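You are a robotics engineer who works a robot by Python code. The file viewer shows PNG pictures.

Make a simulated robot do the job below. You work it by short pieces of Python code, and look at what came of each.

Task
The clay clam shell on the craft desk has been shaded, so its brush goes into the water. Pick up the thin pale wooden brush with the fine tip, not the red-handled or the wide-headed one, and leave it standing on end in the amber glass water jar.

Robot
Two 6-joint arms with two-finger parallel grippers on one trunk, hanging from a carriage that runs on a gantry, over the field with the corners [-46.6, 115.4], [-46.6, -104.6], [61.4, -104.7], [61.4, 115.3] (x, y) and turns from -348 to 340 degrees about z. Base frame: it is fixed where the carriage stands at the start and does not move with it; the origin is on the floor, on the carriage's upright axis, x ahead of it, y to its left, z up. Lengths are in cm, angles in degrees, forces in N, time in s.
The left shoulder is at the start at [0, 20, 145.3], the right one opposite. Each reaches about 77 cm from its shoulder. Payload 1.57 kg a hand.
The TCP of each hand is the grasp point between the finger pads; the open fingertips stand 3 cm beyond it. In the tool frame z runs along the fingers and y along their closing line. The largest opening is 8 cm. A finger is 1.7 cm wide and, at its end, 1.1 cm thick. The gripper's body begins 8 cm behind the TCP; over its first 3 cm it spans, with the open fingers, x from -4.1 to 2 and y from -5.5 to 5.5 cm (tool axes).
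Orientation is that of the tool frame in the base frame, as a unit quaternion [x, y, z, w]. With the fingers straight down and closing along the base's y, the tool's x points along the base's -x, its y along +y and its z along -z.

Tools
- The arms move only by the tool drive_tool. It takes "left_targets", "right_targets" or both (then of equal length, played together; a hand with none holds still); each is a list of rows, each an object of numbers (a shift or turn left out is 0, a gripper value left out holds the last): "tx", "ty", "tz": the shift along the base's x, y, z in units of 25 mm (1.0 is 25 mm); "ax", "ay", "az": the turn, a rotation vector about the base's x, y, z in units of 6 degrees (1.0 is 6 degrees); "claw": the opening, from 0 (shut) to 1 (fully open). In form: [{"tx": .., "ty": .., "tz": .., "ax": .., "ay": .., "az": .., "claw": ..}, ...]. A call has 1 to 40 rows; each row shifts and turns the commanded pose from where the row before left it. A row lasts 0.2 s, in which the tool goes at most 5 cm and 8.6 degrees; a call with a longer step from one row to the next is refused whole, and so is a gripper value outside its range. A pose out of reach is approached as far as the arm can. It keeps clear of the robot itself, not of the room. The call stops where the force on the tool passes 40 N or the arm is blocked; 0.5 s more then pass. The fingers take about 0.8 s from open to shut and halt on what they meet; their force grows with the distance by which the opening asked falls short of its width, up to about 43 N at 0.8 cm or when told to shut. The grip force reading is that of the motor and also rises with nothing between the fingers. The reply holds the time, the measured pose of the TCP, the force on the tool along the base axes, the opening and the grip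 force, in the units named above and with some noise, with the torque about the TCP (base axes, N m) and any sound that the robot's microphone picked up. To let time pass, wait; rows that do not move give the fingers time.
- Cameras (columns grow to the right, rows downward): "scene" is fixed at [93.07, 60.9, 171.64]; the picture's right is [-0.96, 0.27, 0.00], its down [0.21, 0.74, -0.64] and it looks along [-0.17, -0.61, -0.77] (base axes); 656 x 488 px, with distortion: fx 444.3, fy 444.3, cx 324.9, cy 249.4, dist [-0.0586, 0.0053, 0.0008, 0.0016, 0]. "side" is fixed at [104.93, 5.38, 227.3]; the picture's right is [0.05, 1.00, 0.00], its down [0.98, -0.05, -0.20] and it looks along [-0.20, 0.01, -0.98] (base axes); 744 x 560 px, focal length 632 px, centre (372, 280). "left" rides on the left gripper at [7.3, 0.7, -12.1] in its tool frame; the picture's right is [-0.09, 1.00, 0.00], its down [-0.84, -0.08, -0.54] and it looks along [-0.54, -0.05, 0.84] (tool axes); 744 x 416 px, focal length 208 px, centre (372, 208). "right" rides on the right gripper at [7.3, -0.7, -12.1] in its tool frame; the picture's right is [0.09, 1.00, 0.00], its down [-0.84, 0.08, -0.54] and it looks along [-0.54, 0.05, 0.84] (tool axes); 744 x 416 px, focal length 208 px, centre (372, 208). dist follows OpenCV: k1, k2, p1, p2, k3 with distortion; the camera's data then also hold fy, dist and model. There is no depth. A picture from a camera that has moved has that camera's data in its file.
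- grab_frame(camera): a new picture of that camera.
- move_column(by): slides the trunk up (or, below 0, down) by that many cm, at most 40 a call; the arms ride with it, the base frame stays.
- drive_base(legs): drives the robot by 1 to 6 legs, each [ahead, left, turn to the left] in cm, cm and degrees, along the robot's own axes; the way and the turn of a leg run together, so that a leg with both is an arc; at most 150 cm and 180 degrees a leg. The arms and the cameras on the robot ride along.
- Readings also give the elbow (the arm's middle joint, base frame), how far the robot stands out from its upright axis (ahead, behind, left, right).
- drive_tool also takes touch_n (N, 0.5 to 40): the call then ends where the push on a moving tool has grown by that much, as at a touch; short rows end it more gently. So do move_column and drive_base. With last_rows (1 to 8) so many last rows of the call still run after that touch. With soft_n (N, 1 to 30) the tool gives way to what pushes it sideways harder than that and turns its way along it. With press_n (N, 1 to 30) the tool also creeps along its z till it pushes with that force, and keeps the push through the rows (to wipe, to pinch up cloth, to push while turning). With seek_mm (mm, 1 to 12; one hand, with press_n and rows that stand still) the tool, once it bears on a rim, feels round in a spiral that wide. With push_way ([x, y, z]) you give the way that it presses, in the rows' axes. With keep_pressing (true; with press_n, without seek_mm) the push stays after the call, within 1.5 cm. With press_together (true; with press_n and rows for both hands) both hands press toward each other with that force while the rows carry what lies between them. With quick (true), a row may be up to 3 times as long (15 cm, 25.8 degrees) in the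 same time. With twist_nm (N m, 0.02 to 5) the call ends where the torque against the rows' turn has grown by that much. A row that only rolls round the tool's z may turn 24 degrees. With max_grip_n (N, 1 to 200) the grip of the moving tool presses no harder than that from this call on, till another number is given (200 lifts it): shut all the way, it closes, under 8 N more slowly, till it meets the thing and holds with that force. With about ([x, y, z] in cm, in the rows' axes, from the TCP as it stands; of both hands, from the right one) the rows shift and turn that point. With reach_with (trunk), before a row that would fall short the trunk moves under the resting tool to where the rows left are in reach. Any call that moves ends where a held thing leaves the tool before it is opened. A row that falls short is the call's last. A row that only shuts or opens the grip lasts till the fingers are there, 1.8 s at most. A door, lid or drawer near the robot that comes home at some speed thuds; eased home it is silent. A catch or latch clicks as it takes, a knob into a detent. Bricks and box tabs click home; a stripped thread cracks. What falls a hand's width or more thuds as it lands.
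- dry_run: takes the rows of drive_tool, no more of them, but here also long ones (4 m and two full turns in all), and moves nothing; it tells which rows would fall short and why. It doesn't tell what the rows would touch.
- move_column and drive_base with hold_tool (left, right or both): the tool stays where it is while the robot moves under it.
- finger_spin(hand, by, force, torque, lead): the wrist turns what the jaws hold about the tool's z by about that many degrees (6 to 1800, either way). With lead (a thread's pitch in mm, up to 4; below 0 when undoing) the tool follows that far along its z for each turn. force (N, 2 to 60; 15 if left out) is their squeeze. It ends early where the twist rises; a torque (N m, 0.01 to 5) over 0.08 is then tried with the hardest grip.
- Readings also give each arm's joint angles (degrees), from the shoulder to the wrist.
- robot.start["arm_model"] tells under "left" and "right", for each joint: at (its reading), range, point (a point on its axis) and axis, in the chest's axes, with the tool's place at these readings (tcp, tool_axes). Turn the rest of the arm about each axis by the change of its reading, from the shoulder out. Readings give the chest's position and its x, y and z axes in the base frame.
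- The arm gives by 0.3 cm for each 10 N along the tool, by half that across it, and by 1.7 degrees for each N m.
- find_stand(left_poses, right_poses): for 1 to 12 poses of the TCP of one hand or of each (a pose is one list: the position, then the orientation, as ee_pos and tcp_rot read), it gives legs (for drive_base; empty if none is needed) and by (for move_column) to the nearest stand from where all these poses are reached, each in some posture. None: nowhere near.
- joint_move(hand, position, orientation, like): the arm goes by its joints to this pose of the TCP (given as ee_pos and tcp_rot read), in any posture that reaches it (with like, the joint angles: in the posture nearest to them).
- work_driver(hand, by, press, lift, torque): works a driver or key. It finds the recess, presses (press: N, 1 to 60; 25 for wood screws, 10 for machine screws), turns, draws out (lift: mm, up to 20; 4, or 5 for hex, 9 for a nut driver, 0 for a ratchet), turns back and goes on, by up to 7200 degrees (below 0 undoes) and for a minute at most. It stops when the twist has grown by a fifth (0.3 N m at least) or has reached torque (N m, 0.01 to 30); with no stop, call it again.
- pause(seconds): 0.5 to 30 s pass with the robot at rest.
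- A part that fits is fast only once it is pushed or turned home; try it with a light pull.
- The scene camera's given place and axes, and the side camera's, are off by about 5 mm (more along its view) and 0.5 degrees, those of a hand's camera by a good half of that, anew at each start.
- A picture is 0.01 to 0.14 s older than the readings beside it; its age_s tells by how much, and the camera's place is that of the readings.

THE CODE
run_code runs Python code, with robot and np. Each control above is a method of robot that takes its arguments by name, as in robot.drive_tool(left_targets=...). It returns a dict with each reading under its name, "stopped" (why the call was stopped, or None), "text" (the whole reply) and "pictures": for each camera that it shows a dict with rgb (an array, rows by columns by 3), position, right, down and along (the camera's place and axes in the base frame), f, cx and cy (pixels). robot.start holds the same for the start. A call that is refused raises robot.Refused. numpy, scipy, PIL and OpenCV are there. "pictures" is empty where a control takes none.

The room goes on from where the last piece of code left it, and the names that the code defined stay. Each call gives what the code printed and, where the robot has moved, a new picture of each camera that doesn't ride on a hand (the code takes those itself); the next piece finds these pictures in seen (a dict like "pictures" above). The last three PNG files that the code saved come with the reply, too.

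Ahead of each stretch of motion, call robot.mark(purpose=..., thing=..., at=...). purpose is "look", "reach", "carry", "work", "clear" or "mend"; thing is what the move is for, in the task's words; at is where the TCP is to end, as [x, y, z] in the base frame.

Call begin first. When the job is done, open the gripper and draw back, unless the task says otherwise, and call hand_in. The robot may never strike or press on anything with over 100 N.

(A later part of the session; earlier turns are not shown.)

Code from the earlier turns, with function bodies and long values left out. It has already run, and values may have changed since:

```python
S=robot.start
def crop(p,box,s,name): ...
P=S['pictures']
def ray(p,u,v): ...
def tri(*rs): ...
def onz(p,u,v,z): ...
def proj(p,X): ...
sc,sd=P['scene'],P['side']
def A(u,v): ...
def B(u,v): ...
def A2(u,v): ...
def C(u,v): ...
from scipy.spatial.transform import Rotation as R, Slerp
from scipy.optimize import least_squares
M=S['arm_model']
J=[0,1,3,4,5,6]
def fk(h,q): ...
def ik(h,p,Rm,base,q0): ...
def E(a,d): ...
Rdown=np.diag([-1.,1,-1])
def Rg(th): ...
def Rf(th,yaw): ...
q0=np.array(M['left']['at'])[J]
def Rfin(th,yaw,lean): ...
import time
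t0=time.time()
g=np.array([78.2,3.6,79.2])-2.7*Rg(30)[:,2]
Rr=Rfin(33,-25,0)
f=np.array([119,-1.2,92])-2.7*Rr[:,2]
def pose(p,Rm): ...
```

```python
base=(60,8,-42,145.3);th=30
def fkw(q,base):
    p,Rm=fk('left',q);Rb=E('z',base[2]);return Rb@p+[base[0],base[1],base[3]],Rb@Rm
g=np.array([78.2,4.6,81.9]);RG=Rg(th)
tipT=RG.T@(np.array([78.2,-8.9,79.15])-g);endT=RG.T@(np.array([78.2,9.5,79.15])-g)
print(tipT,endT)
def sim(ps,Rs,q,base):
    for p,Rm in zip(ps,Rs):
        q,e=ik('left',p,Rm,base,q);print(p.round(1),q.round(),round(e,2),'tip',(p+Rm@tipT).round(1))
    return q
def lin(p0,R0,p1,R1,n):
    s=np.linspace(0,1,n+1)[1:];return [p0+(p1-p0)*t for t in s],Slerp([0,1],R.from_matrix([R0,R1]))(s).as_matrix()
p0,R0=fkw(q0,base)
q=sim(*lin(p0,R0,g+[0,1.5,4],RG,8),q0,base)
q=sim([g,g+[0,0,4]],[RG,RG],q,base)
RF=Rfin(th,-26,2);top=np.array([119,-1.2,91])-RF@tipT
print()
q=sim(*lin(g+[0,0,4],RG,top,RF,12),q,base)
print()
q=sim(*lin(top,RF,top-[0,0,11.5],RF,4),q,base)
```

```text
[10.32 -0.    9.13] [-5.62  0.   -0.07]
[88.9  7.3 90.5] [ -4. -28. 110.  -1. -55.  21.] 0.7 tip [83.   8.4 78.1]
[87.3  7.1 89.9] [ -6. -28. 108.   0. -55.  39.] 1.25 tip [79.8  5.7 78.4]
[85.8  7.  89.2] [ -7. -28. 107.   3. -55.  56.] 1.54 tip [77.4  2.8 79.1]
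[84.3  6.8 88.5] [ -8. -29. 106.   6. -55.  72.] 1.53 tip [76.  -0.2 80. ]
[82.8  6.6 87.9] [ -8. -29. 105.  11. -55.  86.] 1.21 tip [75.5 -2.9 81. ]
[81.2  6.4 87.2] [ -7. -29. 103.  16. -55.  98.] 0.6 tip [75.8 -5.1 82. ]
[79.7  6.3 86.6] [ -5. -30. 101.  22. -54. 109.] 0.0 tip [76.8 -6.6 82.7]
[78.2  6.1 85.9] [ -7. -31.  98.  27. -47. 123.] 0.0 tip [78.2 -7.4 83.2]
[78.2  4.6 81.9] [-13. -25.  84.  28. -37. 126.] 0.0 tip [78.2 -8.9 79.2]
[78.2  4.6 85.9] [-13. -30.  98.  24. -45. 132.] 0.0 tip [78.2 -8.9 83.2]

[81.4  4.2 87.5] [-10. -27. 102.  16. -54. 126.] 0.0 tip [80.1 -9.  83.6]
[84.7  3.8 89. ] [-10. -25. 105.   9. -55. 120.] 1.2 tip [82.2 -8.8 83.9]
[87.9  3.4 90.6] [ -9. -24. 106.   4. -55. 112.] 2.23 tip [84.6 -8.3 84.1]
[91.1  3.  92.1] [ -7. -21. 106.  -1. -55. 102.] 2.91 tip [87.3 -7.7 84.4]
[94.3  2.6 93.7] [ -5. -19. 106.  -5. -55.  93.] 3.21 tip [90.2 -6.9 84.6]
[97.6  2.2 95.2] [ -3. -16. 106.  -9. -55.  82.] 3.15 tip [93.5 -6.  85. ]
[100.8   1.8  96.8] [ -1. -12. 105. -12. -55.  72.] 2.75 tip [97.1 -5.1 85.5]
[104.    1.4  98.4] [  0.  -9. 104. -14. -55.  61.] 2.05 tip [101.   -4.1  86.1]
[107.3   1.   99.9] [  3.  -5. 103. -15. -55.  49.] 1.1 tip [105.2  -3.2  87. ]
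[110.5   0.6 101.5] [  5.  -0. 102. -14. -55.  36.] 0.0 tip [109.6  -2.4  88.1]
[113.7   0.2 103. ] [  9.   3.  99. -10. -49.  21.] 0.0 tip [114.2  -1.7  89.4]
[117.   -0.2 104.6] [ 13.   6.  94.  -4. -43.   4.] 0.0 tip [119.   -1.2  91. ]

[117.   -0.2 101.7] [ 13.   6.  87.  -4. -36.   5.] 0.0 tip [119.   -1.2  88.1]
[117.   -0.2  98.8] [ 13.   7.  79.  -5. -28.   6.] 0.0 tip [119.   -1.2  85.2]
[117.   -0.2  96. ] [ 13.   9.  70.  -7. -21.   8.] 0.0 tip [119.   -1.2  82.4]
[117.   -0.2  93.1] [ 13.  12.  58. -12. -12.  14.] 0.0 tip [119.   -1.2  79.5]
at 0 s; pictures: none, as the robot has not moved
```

```python
qpre,_=ik('left',g+[0,1.5,4],RG,base,np.array([-7,-31,98,27,-47,123.]))
qg,_=ik('left',g,RG,base,qpre);ql,_=ik('left',g+[0,0,4],RG,base,qpre)
qt,_=ik('left',top+[0,0,1],RF,base,np.array([13,6,94,-4,-43,4.]))
def show(qs):
    for q in qs:
        p,Rm=fkw(q,base);print(p.round(1),q.round(),'ftip',(p+3*Rm[:,2]).round(1),'tip',(p+Rm@tipT).round(1),'cam',(p+Rm@[7.3,.7,-12.1]).round(1))
show(np.linspace(q0,qpre,8));print()
show(np.linspace(ql,qt,12))
```

```text
[90.4  7.5 91.2] [  0. -27. 111.   0. -55.  -0.] ftip [91.5  6.5 88.6] tip [86.9 10.6 78.2] cam [81.8 16.2 98.3]
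[88.6  7.  90.2] [ -1. -28. 109.   4. -54.  18.] ftip [89.5  5.9 87.5] tip [82.6  7.1 77.8] cam [79.1 14.3 97.7]
[86.8  6.6 89.2] [ -2. -28. 107.   8. -53.  35.] ftip [87.5  5.5 86.6] tip [79.1  3.5 78.2] cam [76.9 12.2 97.7]
[85.   6.3 88.4] [ -3. -29. 105.  12. -51.  53.] ftip [85.5  5.1 85.7] tip [76.8 -0.  79.3] cam [75.5 10.1 98.2]
[83.2  6.1 87.7] [ -4. -30. 104.  15. -50.  70.] ftip [83.6  4.8 85. ] tip [75.7 -3.1 80.7] cam [74.9  8.2 98.9]
[81.5  6.  87. ] [ -5. -30. 102.  19. -49.  88.] ftip [81.7  4.6 84.3] tip [75.7 -5.5 82. ] cam [75.2  6.8 99.6]
[79.8  6.  86.4] [ -6. -31. 100.  23. -48. 106.] ftip [79.9  4.6 83.8] tip [76.7 -6.9 82.9] cam [ 76.1   6.  100.1]
[78.2  6.1 85.9] [ -7. -31.  98.  27. -47. 123.] ftip [78.2  4.6 83.3] tip [78.2 -7.4 83.2] cam [ 77.5   5.8 100. ]

[78.2  4.6 85.9] [-13. -30.  98.  24. -45. 132.] ftip [78.2  3.1 83.3] tip [78.2 -8.9 83.2] cam [ 77.5   4.3 100. ]
[81.4  2.6 86.7] [-11. -26.  97.  21. -45. 120.] ftip [81.6  1.1 84.2] tip [ 79.9 -10.8  84. ] cam [ 78.3   2.8 100.5]
[84.8  0.9 87.7] [ -8. -23.  97.  19. -45. 109.] ftip [85.2 -0.6 85.2] tip [ 81.8 -12.1  84.6] cam [ 79.4   1.7 100.8]
[88.3 -0.5 88.9] [ -6. -20.  97.  16. -45.  97.] ftip [88.9 -2.1 86.5] tip [ 84.2 -13.   84.9] cam [ 80.9   0.9 100.9]
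[91.9 -1.6 90.4] [ -4. -17.  97.  14. -45.  85.] ftip [92.7 -3.2 88. ] tip [ 87.1 -13.3  85.1] cam [ 82.7   0.4 100.9]
[95.5 -2.4 92. ] [ -1. -13.  97.  11. -45.  74.] ftip [96.6 -4.  89.7] tip [ 90.4 -13.2  85.1] cam [ 84.9   0.3 100.9]
[99.2 -2.8 93.8] [  1. -10.  97.   9. -45.  62.] ftip [100.5  -4.4  91.6] tip [ 94.3 -12.5  85.3] cam [ 87.5   0.5 100.9]
[102.9  -3.   95.8] [  3.  -7.  97.   6. -45.  51.] ftip [104.4  -4.5  93.7] tip [ 98.7 -11.3  85.6] cam [ 90.5   1.  101.2]
[106.6  -2.8  98. ] [  6.  -4.  97.   4. -45.  39.] ftip [108.3  -4.2  96. ] tip [103.5  -9.5  86.4] cam [ 93.8   1.9 101.7]
[110.2  -2.2 100.3] [  8.  -0.  97.   1. -45.  27.] ftip [112.1  -3.6  98.5] tip [108.5  -7.2  87.6] cam [ 97.3   3.2 102.6]
[113.6  -1.4 102.9] [ 11.   3.  97.  -1. -45.  16.] ftip [115.7  -2.6 101.1] tip [113.8  -4.4  89.5] cam [100.9   4.8 104. ]
[117.   -0.2 105.6] [ 13.   6.  97.  -4. -45.   4.] ftip [119.2  -1.3 104. ] tip [119.   -1.2  92. ] cam [104.6   6.6 105.8]
at 0 s; pictures: none, as the robot has not moved
```

```python
t=np.radians(-42);V=np.array([[np.sin(t),-(1-np.cos(t))],[1-np.cos(t),np.sin(t)]])/t
al=np.linalg.solve(V,[59.8,8.05]);print(al)
robot.mark(purpose="reach",thing="thin pale wooden brush with the fine tip",at=[78.2,4.6,81.9])
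r=robot.drive_base(legs=[[float(al[0]),float(al[1]),-42]])
print(r['text'])
L1=robot.grab_frame(camera='left')['pictures']['left'];crop(L1,(0,0,744,416),2,'a.png')
```

```text
[54.15 29.6 ]
time_s: 3.5
left_ee_pos: [89.51, 9.47, 91.16]
left_tcp_rot: [0.341, 0.907, -0.088, 0.232]
left_force: [0.1, 0.5, -0.4]
left_moment: [0.0, 0.0, -0.01]
left_finger_gap: 7.99
left_grasp_force: 0.0
left_joint angles: [0.0, -27.2, 0.0, 110.9, 0.0, -55.0, 0.0]
left_elbow: [63.99, 31.66, 116.9]
right_ee_pos: [76.83, -36.46, 91.19]
right_tcp_rot: [0.352, 0.936, -0.002, 0.003]
right_force: [0.4, 0.7, -0.2]
right_moment: [0.01, 0.02, 0.0]
right_finger_gap: 8.0
right_grasp_force: 0.0
right_joint angles: [3.8, 53.1, 0.0, 2.3, 0.0, -55.0, -3.8]
right_elbow: [64.4, -23.95, 130.02]
trunk travel left (down, up): [-61.2, 2.4]
robot x, y, heading: [59.21, 9.55, -41.2]
stands out: [47.8, 16.2, 26.3, 28.4]
chest position: [59.04, 9.47, 145.29]
chest axes: [[0.7519, -0.6592, 0.0], [0.6592, 0.7519, 0.0], [0.0, -0.0001, 1.0]]
at 4 s; pictures: scene, side, a.png
```

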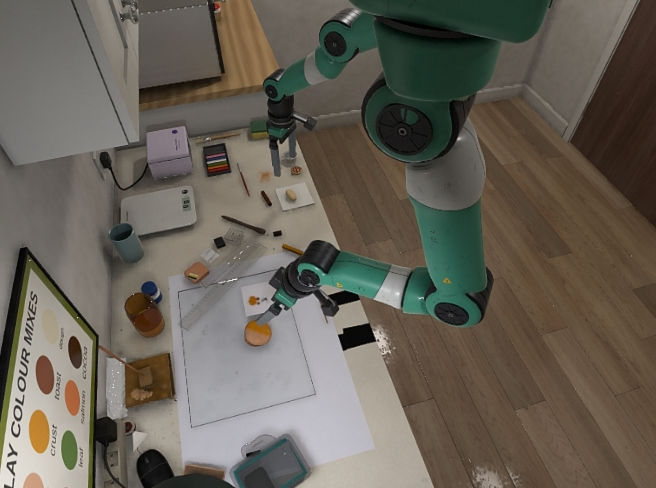

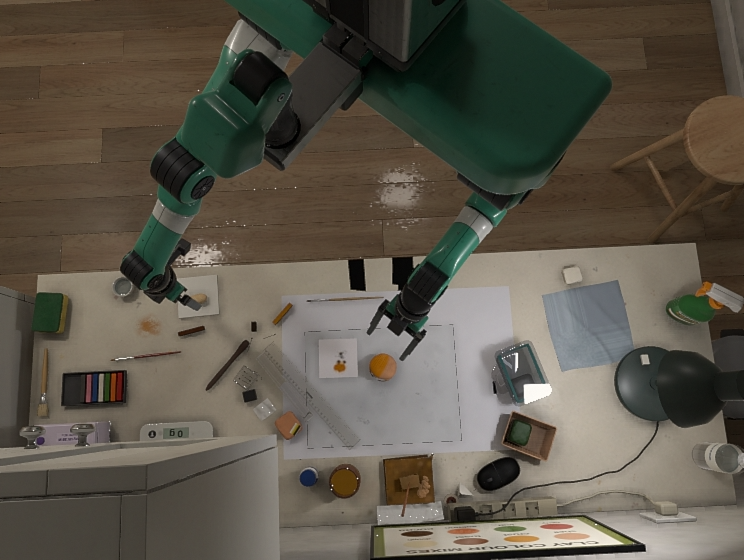

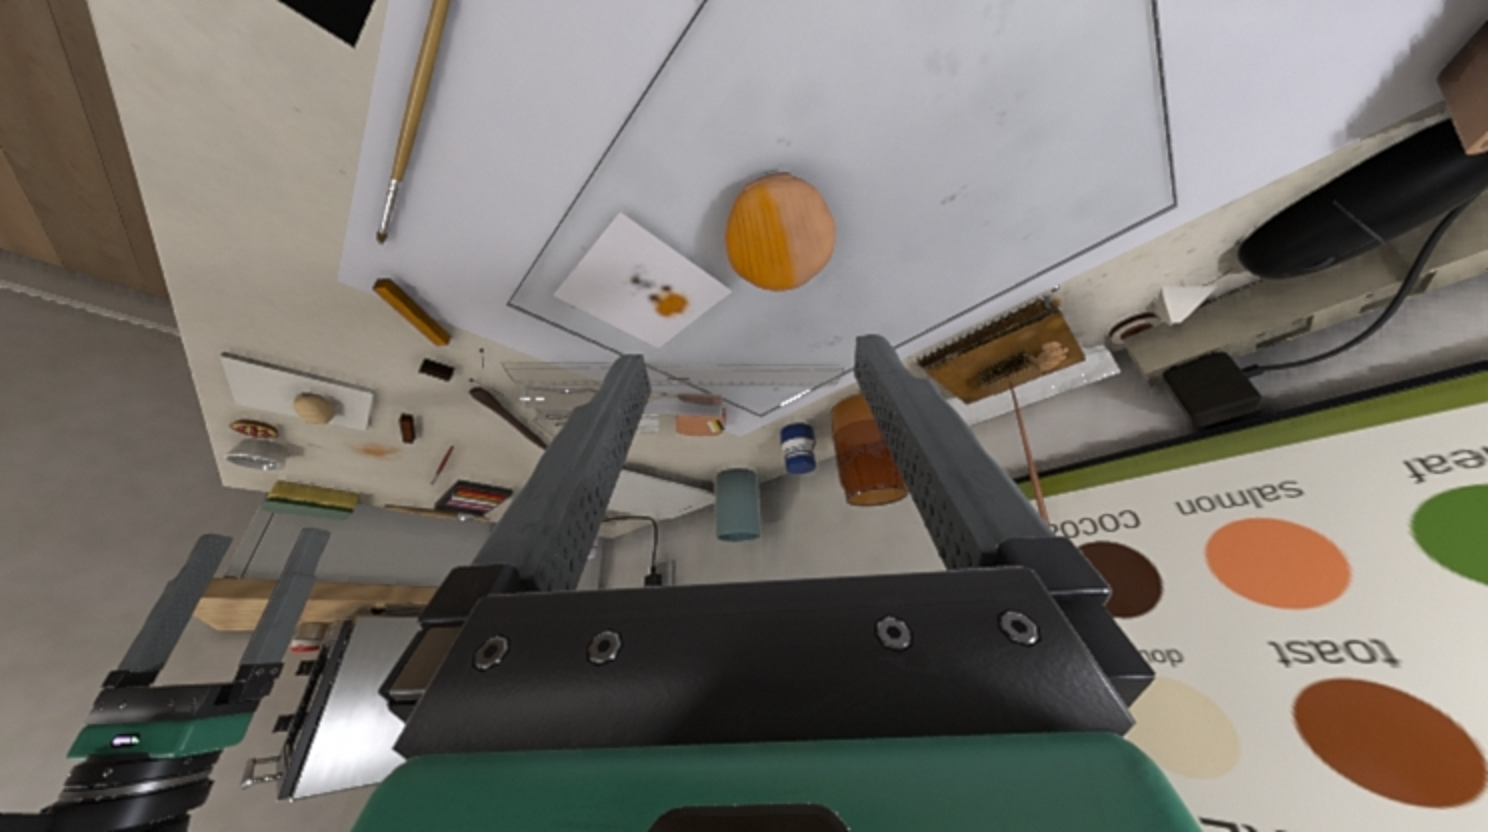

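```python
def H(p,u,v): return ray(p,u/2,v/2)
print('tip',tri(A(220,306),B(303,193),H(L1,380,243)))
print('ferr',tri(A(354,299),B(347,320),H(L1,397,180)))
print('paper',tri(A(72,272),B(306,56),H(L1,338,280)))
print('tape',tri(A(483,237),B(463,442),H(L1,354,47)))
print('line',tri(A(208,492),B(85,232),H(L1,509,304)))
print('rim',tri(A2(446,316),C(388,353),H(L1,877,495)))
base=(59.04,9.47,-41.24,145.3)
def cur(r): return np.array(r['left_ee_pos']),R.from_quat(r['left_tcp_rot']).as_matrix()
def rows(p,Rm,ps,Rs,claws=None):
    out=[]
    for i,(p1,R1) in enumerate(zip(ps,Rs)):
        d=(p1-p)/2.5;a=np.degrees(R.from_matrix(R1@Rm.T).as_rotvec())/6
        row=dict(zip(['tx','ty','tz','ax','ay','az'],map(float,np.r_[d,a])))
        if claws is not None: row['claw']=float(claws[i])
        out.append(row);p,Rm=p1,R1
    print('max step',max(np.linalg.norm([o['tx'],o['ty'],o['tz']]) for o in out)*2.5,max(np.linalg.norm([o['ax'],o['ay'],o['az']]) for o in out)*6)
    return out
def ease(n,k=2):
    w=np.ones(n)
    for i in range(k): w[i]=w[-1-i]=(i+1)/(k+1)
    return np.cumsum(w)/w.sum()
pre=g+[0,1.0,4]
qpre,e=ik('left',pre,RG,base,qpre);print(qpre,e)
ss=ease(19)
ps,Rs=zip(*[fkw(q0+(qpre-q0)*s,base) for s in ss])
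rw=rows(*cur(r),ps,Rs,1-0.6*ss)
print(robot.dry_run(left_targets=rw)['text'])
for yaw in(-26,-30,-33):
    RF=Rfin(th,yaw,3);top=np.array([119,-1.2,91])-RF@tipT
    sim(*lin(top,RF,top-[0,0,11.8],RF,3),qt,base)
```

```text
tip (array([77.76, -9.49, 76.6 ]), [0.41, 1.09, 0.81])
ferr (array([77.78, -3.96, 76.84]), [0.32, 1.03, 0.8])
paper (array([ 76.07, -15.56,  76.09]), [0.45, 1.18, 0.83])
tape (array([75.51,  1.51, 76.89]), [0.2, 0.91, 0.81])
line (array([ 85.18, -10.25,  76.17]), [0.45, 1.05, 0.73])
rim (array([119.36,  -1.81,  86.14]), [0.57, 0.9, 0.55])
[-10.54 -27.58  96.65  24.83 -47.44 128.34] 1.0980020287540119e-06
max step 0.8502090016688351 8.319515935927049
every row is in reach
[117.2  -0.3 100.7] [ 11.  11.  79.  -7. -34.   8.] 0.0 tip [119.   -1.2  87.1]
[117.2  -0.3  96.8] [ 11.  13.  67. -10. -23.  11.] 0.0 tip [119.   -1.2  83.1]
[117.2  -0.3  92.8] [ 11.  17.  50. -21. -11.  23.] 0.0 tip [119.   -1.2  79.2]
[117.2  -0.2 100.7] [ 13.  11.  79.   3. -33.  -4.] 0.0 tip [119.   -1.2  87.1]
[117.2  -0.2  96.8] [ 13.  13.  67.   4. -23.  -5.] 0.0 tip [119.   -1.2  83.1]
[117.2  -0.2  92.8] [ 13.  17.  50.  10. -10. -11.] 0.0 tip [119.   -1.2  79.2]
[117.3  -0.1 100.7] [ 15.  11.  79.  11. -34. -13.] 0.0 tip [119.   -1.2  87.1]
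[117.3  -0.1  96.8] [ 15.  13.  67.  15. -24. -17.] 0.0 tip [119.   -1.2  83.1]
[117.3  -0.1  92.8] [ 15.  17.  49.  30. -12. -34.] 0.0 tip [119.   -1.2  79.2]
at 4 s; pictures: scene, side
```

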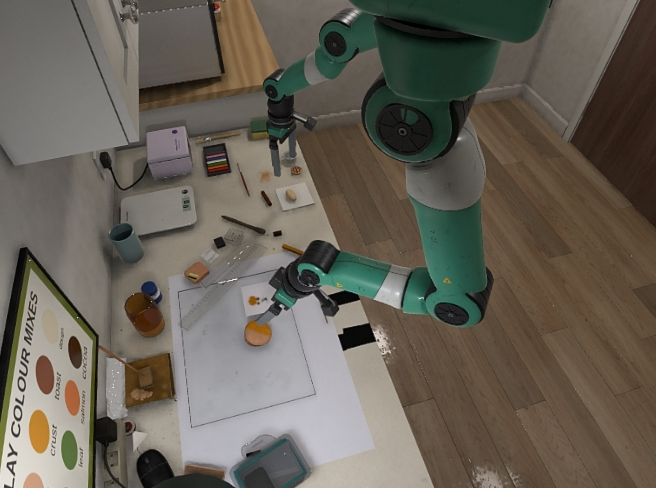

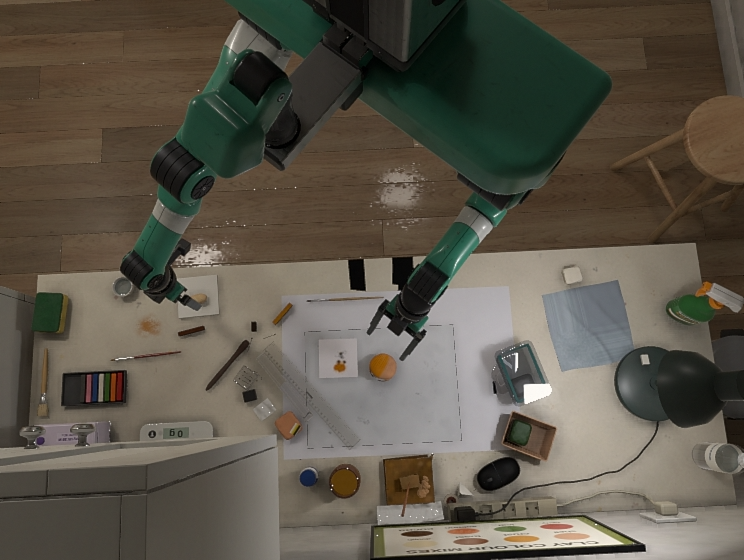

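```python
R1=robot.grab_frame(camera='right')['pictures']['right']
sc1,sd1=seen['scene'],seen['side']
crop(R1,(0,0,744,416),2,'a.png')
crop(sd1,(290,280,470,460),6,'b.png')
crop(sc,(160,240,340,440),6,'c.png')
for s in(-1,1):
    p,Rm=cur(r);X=p+Rm@[0,s*4.55,3];print(X,(proj(sd1,X)-[290,280])*6)
    p,Rm=cur(S);X=p+Rm@[0,s*4.55,3];print(X,(proj(sc,X)-[530,200])*8)
    X=np.array(S['right_ee_pos'])+R.from_quat(S['right_tcp_rot']).apply([0,s*4.55,3]);print(X,(proj(sc,X)-[390,100])*8)
print(tri(A(220,306),H(L1,380,243)),tri(A(208,492),H(L1,509,304)),tri(A2(446,316),H(L1,877,495)))
```

```text
[87.59  5.09 88.54] [461.23 310.2 ]
[24.36 15.35 88.56] [178.2 554.5]
[ 43.88 -27.43  88.1 ] [133.68 562.1 ]
[93.59 11.94 88.52] [656.59 464.79]
[24.36 24.45 88.56] [362.15 803.35]
[ 43.88 -18.33  88.1 ] [235.75 729.96]
(array([77.67, -9.2 , 75.8 ]), [0.14, 0.14]) (array([85.17, -9.96, 75.44]), [0.14, 0.14]) (array([119.4 ,  -1.47,  85.61]), [0.22, 0.22])
at 4 s; pictures: a.png, b.png, c.png
```

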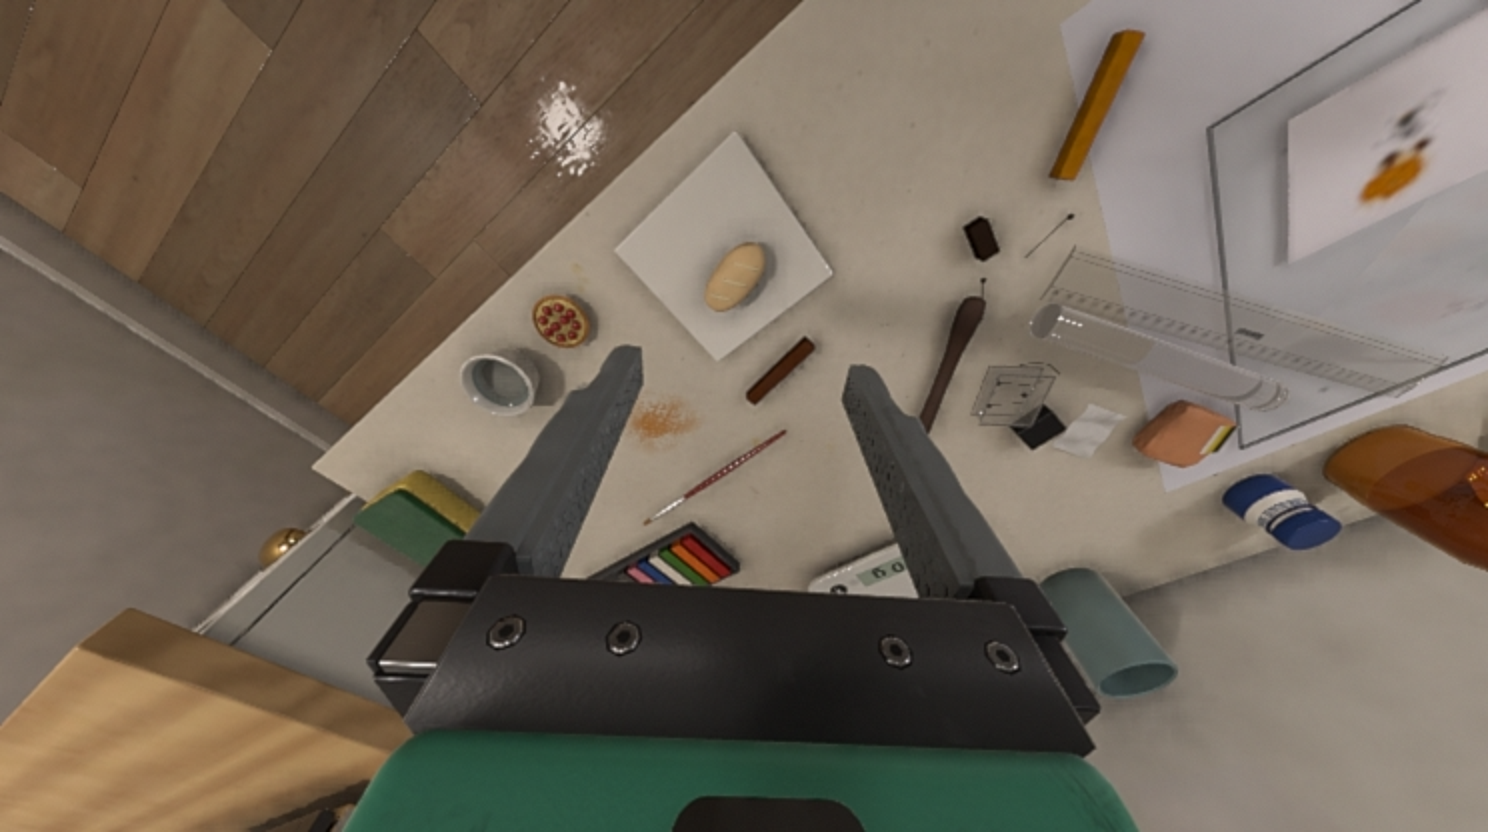

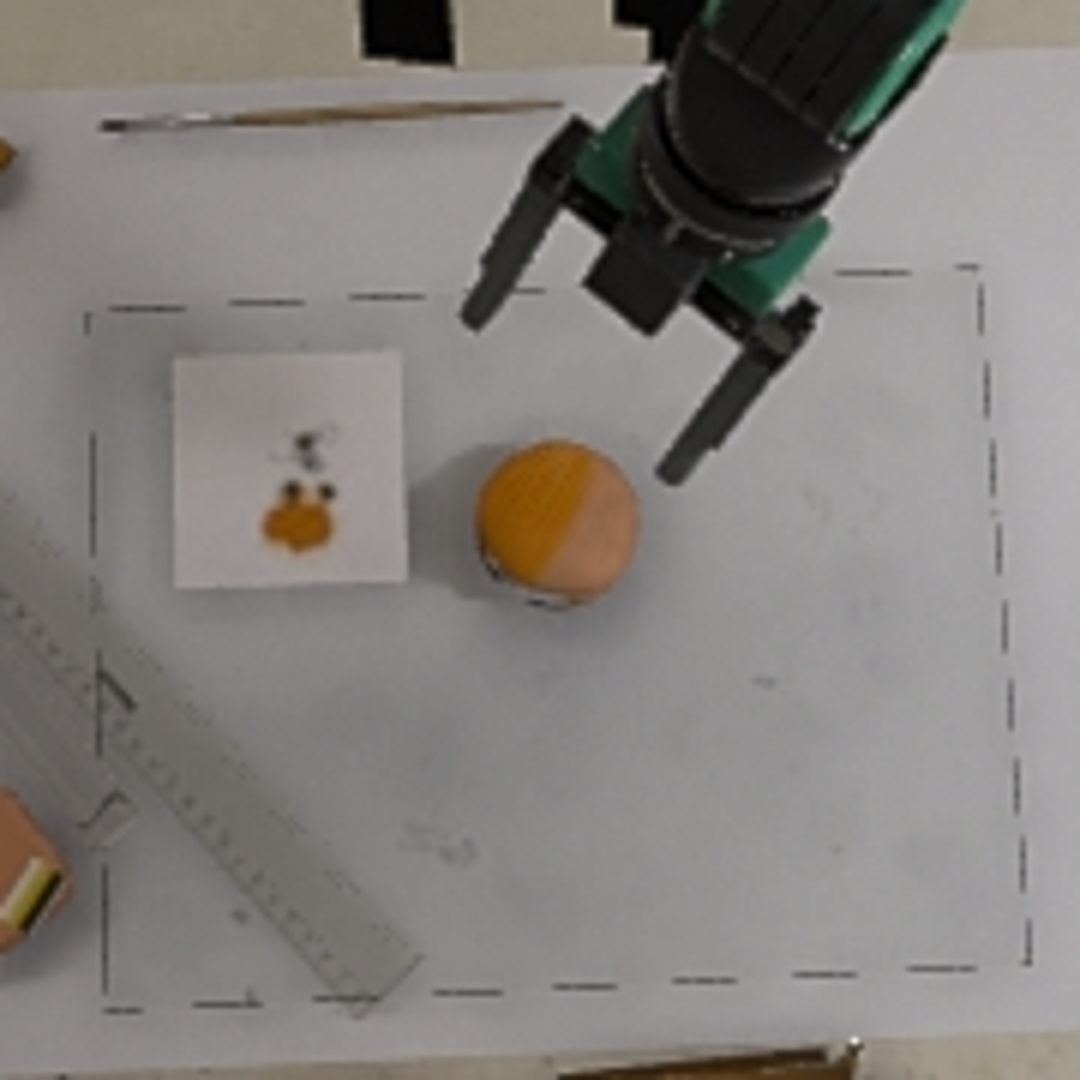

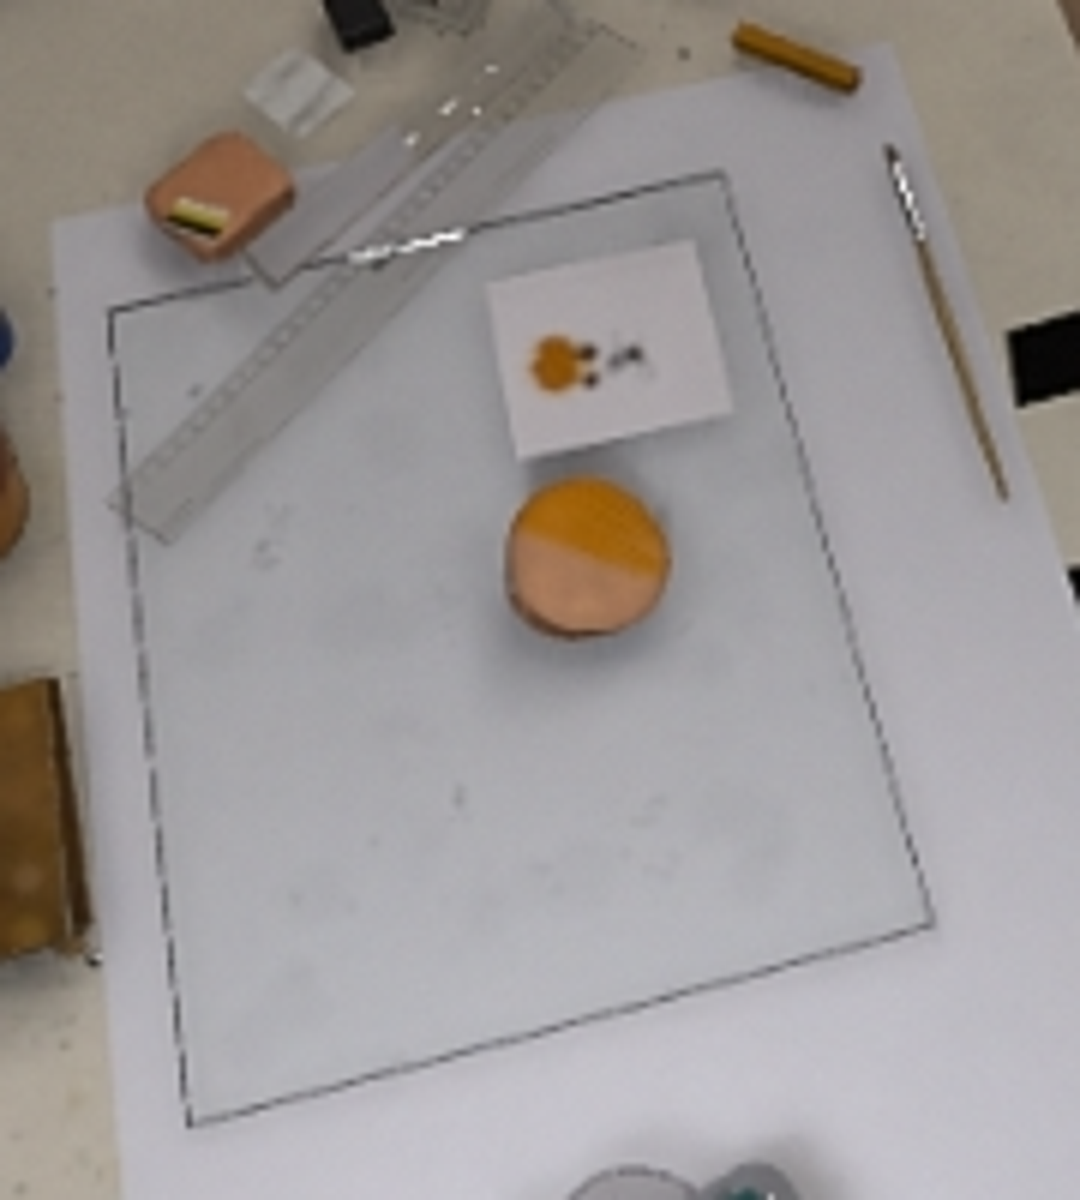

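```python
L0=P['left']
views={'sd':(sd,'side'),'sc':(sc,'scene'),'L0':(L0,'left'),'L1':(L1,'left'),'R1':(R1,'right')}
a_=lambda u,v:('sd',270+u/6,250+v/6); b_=lambda u,v:('sc',270+u/8,240+v/8)
a2=lambda u,v:('sd',270+u/6,430+v/6); c_=lambda u,v:('sc',90+u/8,260+v/8)
a3=lambda u,v:('sd',290+u/6,280+v/6); c3=lambda u,v:('sc',160+u/6,240+v/6)
l1=lambda u,v:('L1',u/2,v/2); r1=lambda u,v:('R1',u/2,v/2); l0=lambda u,v:('L0',280+u/6,210+v/6)
obs={'tip':[a_(220,306),b_(303,193),l1(380,243)],
'end':[a_(684,285),b_(461,668),l0(426,206)],
'ferr':[a_(354,299),b_(347,320),l1(397,180)],
'paper':[a_(72,272),b_(306,56),l1(338,280),r1(1060,24)],
'tape1':[a_(483,237),b_(463,442),l1(354,47),l0(272,194)],
'tape2':[a_(575,245),b_(477,543),l0(340,194)],
'g1':[a3(87,311),c3(724,173),l1(509,304),r1(1209,128)],
'g2':[a3(105,1011),c3(110,312),l1(762,416),r1(1241,447)],
'g3':[a3(1029,966),c3(190,1126),l1(1176,206)],
'g4':[a3(979,266),c3(934,924),l0(713,227)],
't1':[a3(174,357),c3(695,240),l1(554,294),r1(1288,119)],
't2':[a3(402,351),c3(733,411),l1(622,212)],
't3':[a3(408,581),c3(519,459),l1(732,291)],
't4':[a3(175,588),c3(486,284),l1(659,348),r1(1289,263)],
'paper2':[a2(86,178),c_(631,135),r1(1167,491)],
'rim':[a2(446,316),c_(388,353),l1(877,495)],
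'blue':[a2(229,289),c_(472,222),r1(1312,533)],
'stick':[a2(795,517),c_(74,690)]}
known=[]
p,Rm=cur(r);known+=[(p+Rm@[0,-4.55,3],a3(469,322)),(p+Rm@[0,4.55,3],a3(667,477))]
p,Rm=cur(S);known+=[(p+Rm@[0,-4.55,3],('sc',530+163/8,200+510/8)),(p+Rm@[0,4.55,3],('sc',530+348/8,200+760/8))]
Rr=R.from_quat(S['right_tcp_rot']);known+=[(S['right_ee_pos']+Rr.apply([0,-4.55,3]),('sc',390+120/8,100+522/8)),(S['right_ee_pos']+Rr.apply([0,4.55,3]),('sc',390+222/8,100+690/8))]
cams=['side','scene','left','right']
def corr(p,c):
    Q=np.array([p['right'],p['down'],p['along']]).T;Q2=Q@R.from_rotvec(np.radians(c[3:])).as_matrix()
    d=dict(p);d['position']=p['position']+Q@c[:3];d['right'],d['down'],d['along']=Q2.T;return d
def BA(extra=None):
    names=list(obs)
    X0=np.array([tri(*[ray(views[v][0],u,w) for v,u,w in obs[n]])[0] for n in names])
    def f(x):
        c=dict(zip(cams,x[:24].reshape(4,6)));X=dict(zip(names,x[24:].reshape(-1,3)))
        vs={k:corr(p,c[n]) for k,(p,n) in views.items()};o=[]
        for n in names:
            for v,u,w in obs[n]: o+=list((proj(vs[v],X[n])-[u,w])/(0.5 if v in('sd','sc') else 0.8))
        for Xk,(v,u,w) in known: o+=list((proj(vs[v],Xk)-[u,w])/1.0)
        for n in cams: o+=list(c[n]/(np.array([.4,.4,.8,.4,.4,.4])*(1 if n in('side','scene') else .55)))
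        o+=[(X['paper'][2]-X['paper2'][2])/.05]+[(X['g1'][2]-X[k][2])/.05 for k in('g2','g3','g4')]
        if extra: o+=extra(X)
        return np.array(o)
    s=least_squares(f,np.r_[np.zeros(24),X0.ravel()],loss='soft_l1')
    print('rms',np.sqrt(np.mean(s.fun**2)),abs(s.fun).max());print(s.x[:24].reshape(4,6))
    X=dict(zip(names,s.x[24:].reshape(-1,3)))
    for n in names: print(n,X[n])
    return dict(zip(cams,s.x[:24].reshape(4,6))),X
CC,X=BA()
```

```text
rms 0.38078041549397623 1.4483313366902846
[[-0.02 -0.11 -0.12  0.05 -0.22 -0.12]
 [ 0.17  0.22 -0.13 -0.54  0.11  0.06]
 [-0.1   0.08  0.   -0.06  0.03 -0.24]
 [ 0.23 -0.32 -0.29  0.23  0.04 -0.1 ]]
tip [77.49 -9.83 75.6 ]
end [77.47  9.05 75.44]
ferr [77.49 -4.38 75.59]
paper [ 75.81 -15.96  75.15]
tape1 [75.06  0.93 75.09]
tape2 [75.61  4.67 75.08]
g1 [ 85.04 -10.52  75.35]
g2 [112.33 -10.44  75.35]
g3 [112.3   25.45  75.36]
g4 [84.88 25.4  75.36]
t1 [87.03 -7.11 75.5 ]
t2 [87.26  2.05 75.65]
t3 [96.34  1.88 75.71]
t4 [96.21 -7.26 75.62]
paper2 [114.56 -16.04  75.15]
rim [119.32  -1.73  85.72]
blue [118.48 -10.06  80.25]
stick [125.84  10.19  90.94]
at 4 s; pictures: none, as the robot has not moved
```

```python
for th in(30,33):
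    RG=Rg(th);g=np.array([77.48,4.4,75.15+3.05]);tipT=RG.T@(np.array([77.48,-9.83,75.5])-g);print(tipT)
    qq=sim([g+[0,1,5],g],[RG,RG],qpre,base)
    for lean in(0,5,10):
        RF=Rfin(th,-29,lean);top=np.array([119.3,-1.7,88.5])-RF@tipT
        sim([top,top-[0,0,13]],[RF,RF],qt,base)
```

```text
[10.97 -0.    9.45]
[77.5  5.4 83.2] [-15. -25.  88.  26. -40. 129.] 0.0 tip [77.5 -8.8 80.5]
[77.5  4.4 78.2] [-18. -17.  67.  33. -28. 122.] 0.0 tip [77.5 -9.8 75.5]
[116.9  -0.4 102.7] [ 12.   9.  84.  -0. -33.   0.] 0.0 tip [119.3  -1.7  88.5]
[116.9  -0.4  89.7] [12. 29. 14.  0. 16. -0.] 0.25 tip [119.3  -1.7  75.5]
[118.   -1.  102.9] [ 12.  13.  83.  -0. -41.   0.] 0.0 tip [119.3  -1.7  88.5]
[118.   -1.   89.9] [12. 32. 14.  1.  8. -1.] 0.19 tip [119.3  -1.7  75.5]
[119.1  -1.6 103. ] [ 12.  18.  79.  -0. -48.   0.] 0.0 tip [119.3  -1.7  88.5]
[119.1  -1.6  90. ] [ 12.  36.  14. -22.  -0.  22.] 0.54 tip [119.3  -1.7  75.5]
[10.46 -0.   10.01]
[77.5  5.4 83.2] [-11. -26.  86.  33. -38. 120.] 0.0 tip [77.5 -8.8 80.5]
[77.5  4.4 78.2] [-15. -17.  65.  44. -26. 110.] 0.0 tip [77.5 -9.8 75.5]
[116.9  -0.4 102.7] [ 12.  10.  85.  -0. -38.   0.] 0.0 tip [119.3  -1.7  88.5]
[116.9  -0.4  89.7] [12. 26. 24.  1.  7. -1.] 0.0 tip [119.3  -1.7  75.5]
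[118.   -1.  102.9] [ 12.  15.  83.  -0. -46.   0.] 0.0 tip [119.3  -1.7  88.5]
[118.   -1.   89.9] [ 12.  30.  22. -61.  -0.  61.] 0.02 tip [119.3  -1.7  75.5]
[119.1  -1.6 103. ] [ 12.  20.  79.  -0. -52.   0.] 0.0 tip [119.3  -1.7  88.5]
[119.1  -1.6  90. ] [12. 37. 14. -1. -4.  1.] 0.42 tip [119.3  -1.7  75.5]
at 4 s; pictures: none, as the robot has not moved
```

```python
th=30;RG=Rg(th);g=np.array([77.48,4.4,75.15+3.05]);tipT=RG.T@(np.array([77.48,-9.83,75.5])-g)
print('clam',tri(ray(corr(sd,CC['side']),290+558/6,280+520/6),ray(corr(sc,CC['scene']),160+588/6,240+553/6),H(corr(L1,CC['left']),781,234)))
robot.mark(purpose="reach",thing="thin pale wooden brush with the fine tip",at=[float(x) for x in g])
r=robot.move_column(by=-4.5);print(r['text'])
assert r['stopped'] is None
base=(r['chest position'][0],r['chest position'][1],-41.24,r['chest position'][2])
pre=g+[0,0.5,3.5]
qpre,e=ik('left',pre,RG,base,qpre);print(qpre,e)
qs,e=ik('left',*cur(r),base,q0)
ss=ease(20)
ps,Rs=zip(*[fkw(qs+(qpre-qs)*s,base) for s in ss]);print(np.array(ps)[::3])
rw=rows(*cur(r),ps,Rs,1-0.65*ss)
d=robot.dry_run(left_targets=rw)['text'];print(d)
assert 'every row' in d and min(p[2] for p in ps)>81.5
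r=robot.drive_tool(left_targets=rw);print(r['text'])
L2=robot.grab_frame(camera='left')['pictures']['left'];crop(L2,(0,0,744,416),2,'a.png')
```

```text
clam (array([94.36,  7.98, 77.24]), [0.03, 0.15, 0.18])
time_s: 4.9
left_ee_pos: [89.3, 9.38, 86.68]
left_tcp_rot: [0.342, 0.906, -0.088, 0.232]
left_force: [1.1, 0.0, 1.0]
left_moment: [0.02, -0.01, 0.0]
left_finger_gap: 7.99
left_grasp_force: 0.1
left_joint angles: [0.0, -27.2, 0.0, 110.8, 0.0, -54.9, 0.0]
left_elbow: [64.21, 31.78, 112.05]
right_ee_pos: [76.74, -36.52, 86.7]
right_tcp_rot: [0.353, 0.936, -0.002, 0.003]
right_force: [0.3, -0.6, -0.7]
right_moment: [0.01, 0.0, -0.03]
right_finger_gap: 8.0
right_grasp_force: 0.1
right_joint angles: [3.8, 53.1, 0.0, 2.4, 0.0, -55.1, -3.8]
right_elbow: [64.71, -24.2, 125.55]
trunk travel left (down, up): [-56.7, 6.9]
robot x, y, heading: [59.24, 9.55, -41.3]
stands out: [47.8, 16.2, 26.3, 28.4]
chest position: [58.95, 9.53, 140.73]
chest axes: [[0.7518, -0.6594, 0.0], [0.6594, 0.7518, 0.0], [0.0, 0.0, 1.0]]
[-16.1  -27.49  97.62  21.89 -46.35 135.48] 1.641868213399379e-06
[[89.09  9.23 86.56]
 [87.38  8.15 85.66]
 [85.41  7.12 84.72]
 [83.41  6.28 83.87]
 [81.41  5.64 83.08]
 [79.42  5.18 82.36]
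 [77.69  4.92 81.77]]
max step 0.8315893415426101 7.8574440954031495
every row is in reach
time_s: 9.6
left_ee_pos: [77.65, 4.81, 81.62]
left_tcp_rot: [0.683, -0.683, 0.183, 0.185]
left_force: [-0.3, 0.7, -0.2]
left_moment: [0.01, 0.0, 0.02]
left_finger_gap: 2.8
left_grasp_force: 0.0
left_joint angles: [-15.4, -27.5, 0.0, 97.2, 22.6, -46.3, 134.3]
left_elbow: [65.97, 33.81, 112.35]
right_ee_pos: [76.74, -36.52, 86.67]
right_tcp_rot: [0.352, 0.936, -0.002, 0.003]
right_force: [-0.1, 0.5, 0.6]
right_moment: [-0.01, 0.01, 0.02]
right_finger_gap: 8.0
right_grasp_force: 0.1
right_joint angles: [3.8, 52.9, 0.0, 2.7, 0.0, -55.2, -3.8]
right_elbow: [64.21, -23.83, 125.27]
left joints allow a turn about the tool's z of: [300.0, -30.0]
trunk travel left (down, up): [-56.7, 6.9]
robot x, y, heading: [59.24, 9.55, -41.3]
stands out: [47.8, 17.2, 28.4, 28.4]
chest position: [58.95, 9.53, 140.72]
chest axes: [[0.7518, -0.6594, 0.0], [0.6594, 0.7518, 0.0], [0.0, 0.0, 1.0]]
at 10 s; pictures: scene, side, a.png
```

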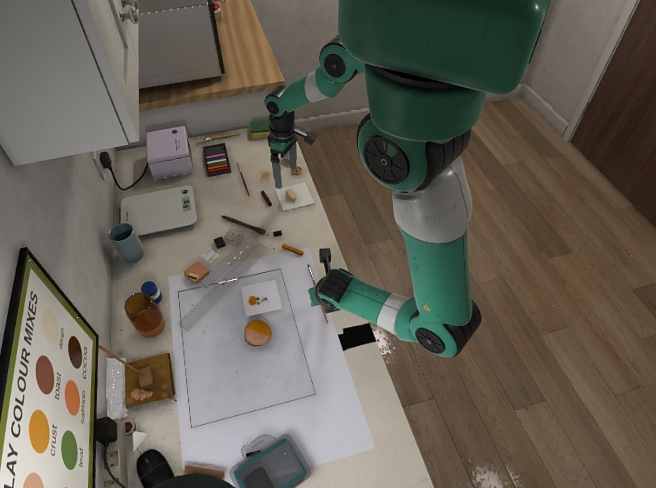

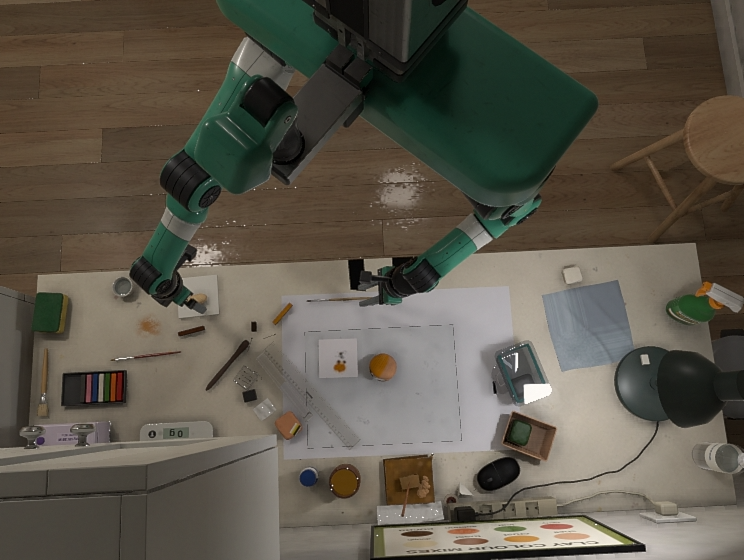

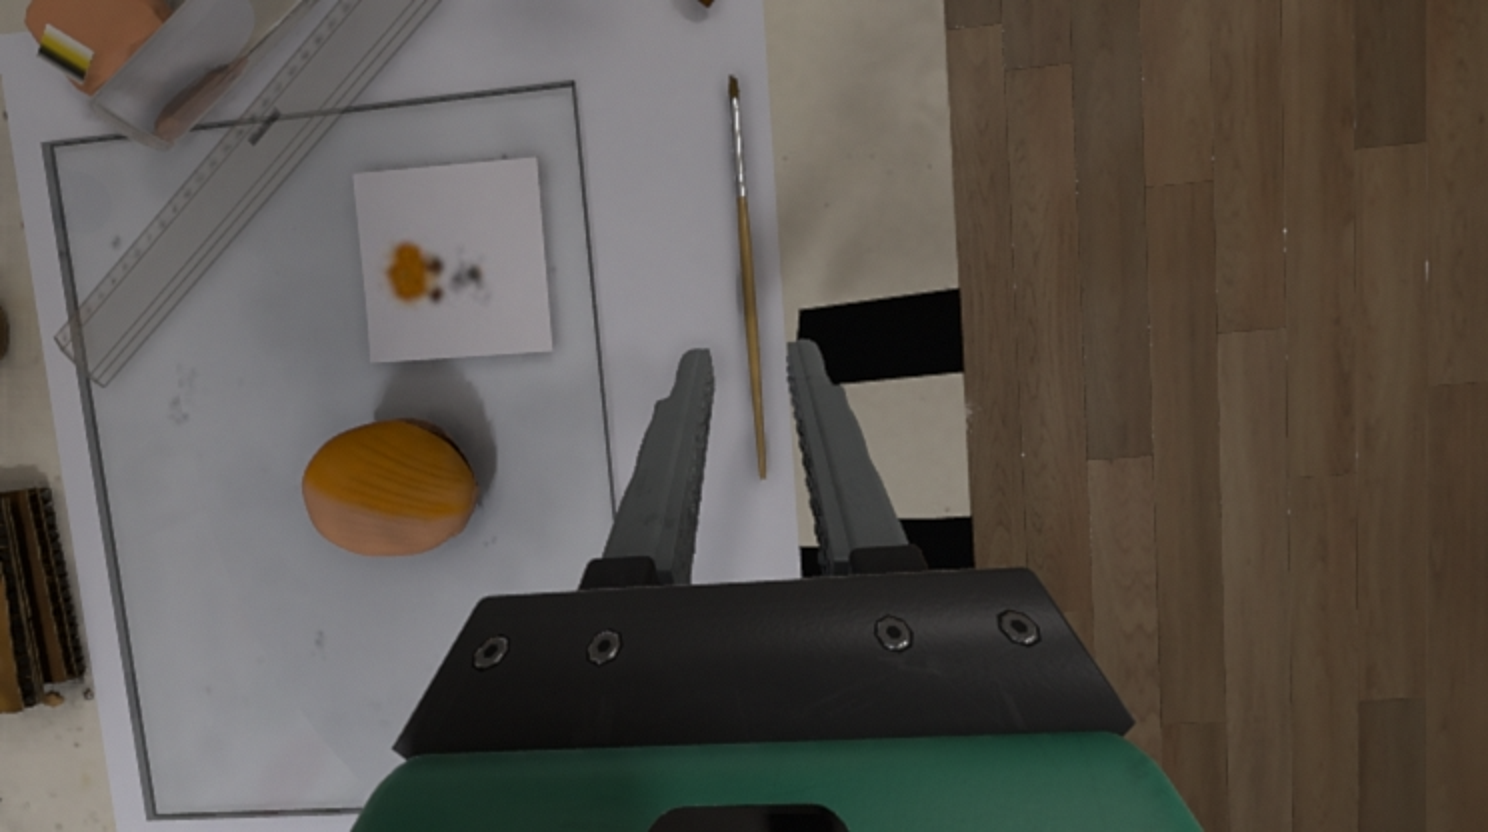

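```python
views['L2']=(L2,'left');l2=lambda u,v:('L2',u/2,v/2)
for n,uv in dict(tip=(732,74),end=(763,480),ferr=(742,197),tape1=(800,310),g1=(574,82),g2=(43,143),g3=(147,819),t1=(537,157),t2=(552,351),t3=(370,362),t4=(353,173)).items(): obs[n].append(l2(*uv))
CC,X=BA()
L2c=corr(L2,CC['left']);p,Rm=cur(r)
print([proj(L2c,p+Rm@[x,s*1.4,3])*2 for s in(-1,1) for x in(0.85,0.5)])
print(L2['position'],p+Rm@[7.3,.7,-12.1])
crop(L2,(320,100,440,260),7,'a.png')
```

```text
rms 0.4062972945695153 1.4664067492030313
[[-0.02 -0.12 -0.07  0.06 -0.24 -0.02]
 [ 0.16  0.2  -0.05 -0.49  0.12  0.16]
 [-0.28  0.16  0.05 -0.14  0.13 -0.24]
 [ 0.21 -0.26 -0.37  0.23  0.02 -0.05]]
tip [77.49 -9.91 75.81]
end [77.49  9.01 75.66]
ferr [77.48 -4.41 75.79]
paper [ 75.82 -16.01  75.31]
tape1 [75.1   0.92 75.36]
tape2 [75.62  4.61 75.26]
g1 [ 85.   -10.59  75.53]
g2 [112.27 -10.55  75.53]
g3 [112.28  25.28  75.53]
g4 [84.91 25.3  75.53]
t1 [87.02 -7.21 75.7 ]
t2 [87.22  1.96 75.81]
t3 [96.31  1.78 75.89]
t4 [96.16 -7.35 75.77]
paper2 [114.48 -16.14  75.32]
rim [119.26  -1.86  85.86]
blue [118.4  -10.17  80.42]
stick [125.78  10.04  91.08]
[array([711.21, 338.91]), array([712.37, 347.21]), array([783.07, 332.84]), array([783.4 , 341.28])]
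[77.    4.74 95.78] [76.99  4.58 95.75]
at 10 s; pictures: a.png
```

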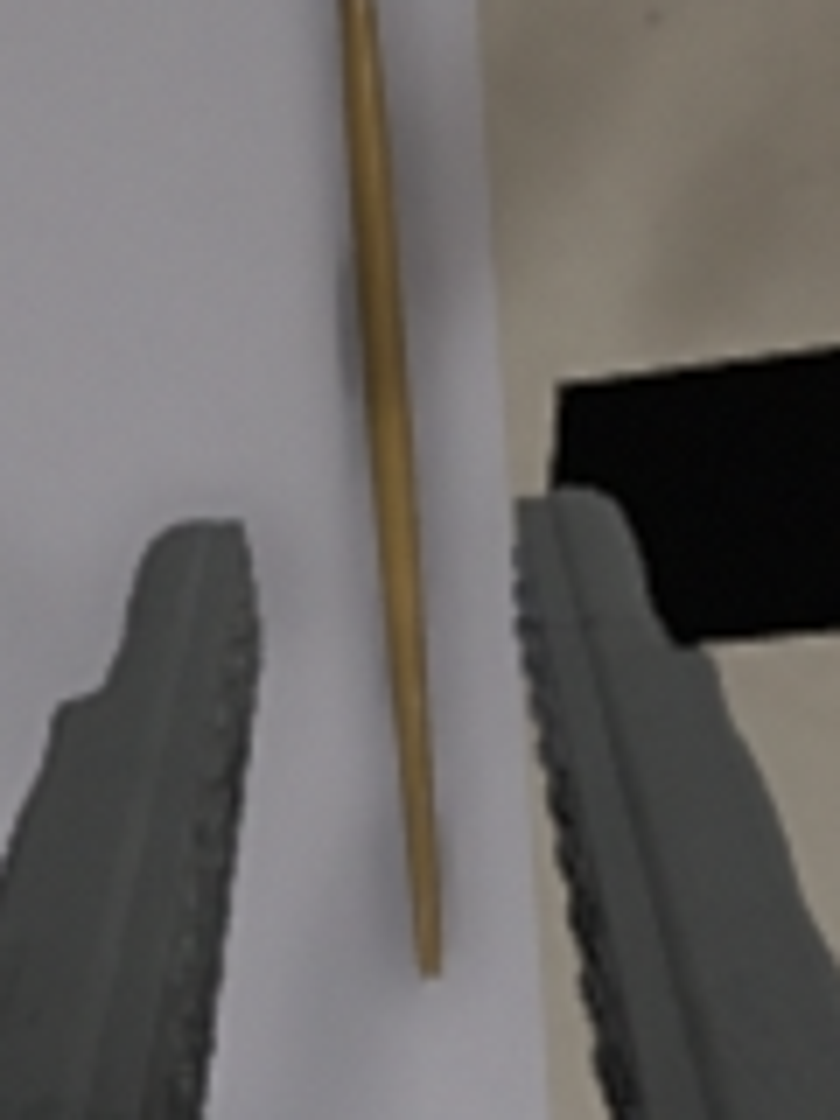

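```python
robot.mark(purpose="reach",thing="thin pale wooden brush with the fine tip",at=[77.5,3.8,78.3])
def T(x=0,y=0,z=0,**k): return dict(tx=x/2.5,ty=y/2.5,tz=z/2.5,**k)
rw=[T(-0.08/6,-1.05/6,-0.48,claw=0.35-0.02*(i+1)) for i in range(6)]+[T(z=-0.1)]*10+[T(z=0.08)]
r=robot.drive_tool(left_targets=rw,touch_n=3,last_rows=1);print(r['text'])
L3=robot.grab_frame(camera='left')['pictures']['left'];crop(L3,(320,100,440,260),7,'a.png')
```

```text
time_s: 14.0
left_ee_pos: [77.46, 3.81, 78.22]
left_tcp_rot: [-0.683, 0.684, -0.182, -0.183]
left_force: [-0.6, -0.7, 0.2]
left_moment: [0.02, -0.01, -0.01]
left_finger_gap: 1.8
left_grasp_force: 0.0
left_joint angles: [-18.8, -22.3, 0.0, 84.8, 24.0, -38.4, 134.1]
left_elbow: [67.8, 31.77, 111.62]
right_ee_pos: [76.74, -36.52, 86.67]
right_tcp_rot: [0.352, 0.936, -0.002, 0.003]
right_force: [-0.2, 0.1, 0.8]
right_moment: [0.01, -0.01, 0.0]
right_finger_gap: 8.0
right_grasp_force: 0.1
right_joint angles: [3.8, 52.9, 0.0, 2.7, 0.0, -55.2, -3.8]
right_elbow: [64.21, -23.83, 125.27]
left joints allow a turn about the tool's z of: [300.0, -40.0]
a touch in row 16; it went on from row 17
trunk travel left (down, up): [-56.8, 6.8]
robot x, y, heading: [59.24, 9.55, -41.3]
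stands out: [47.8, 15.0, 28.6, 28.4]
chest position: [58.95, 9.53, 140.72]
chest axes: [[0.7518, -0.6594, 0.0], [0.6594, 0.7518, 0.0], [0.0, 0.0, 1.0]]
at 14 s; pictures: scene, side, a.png
```

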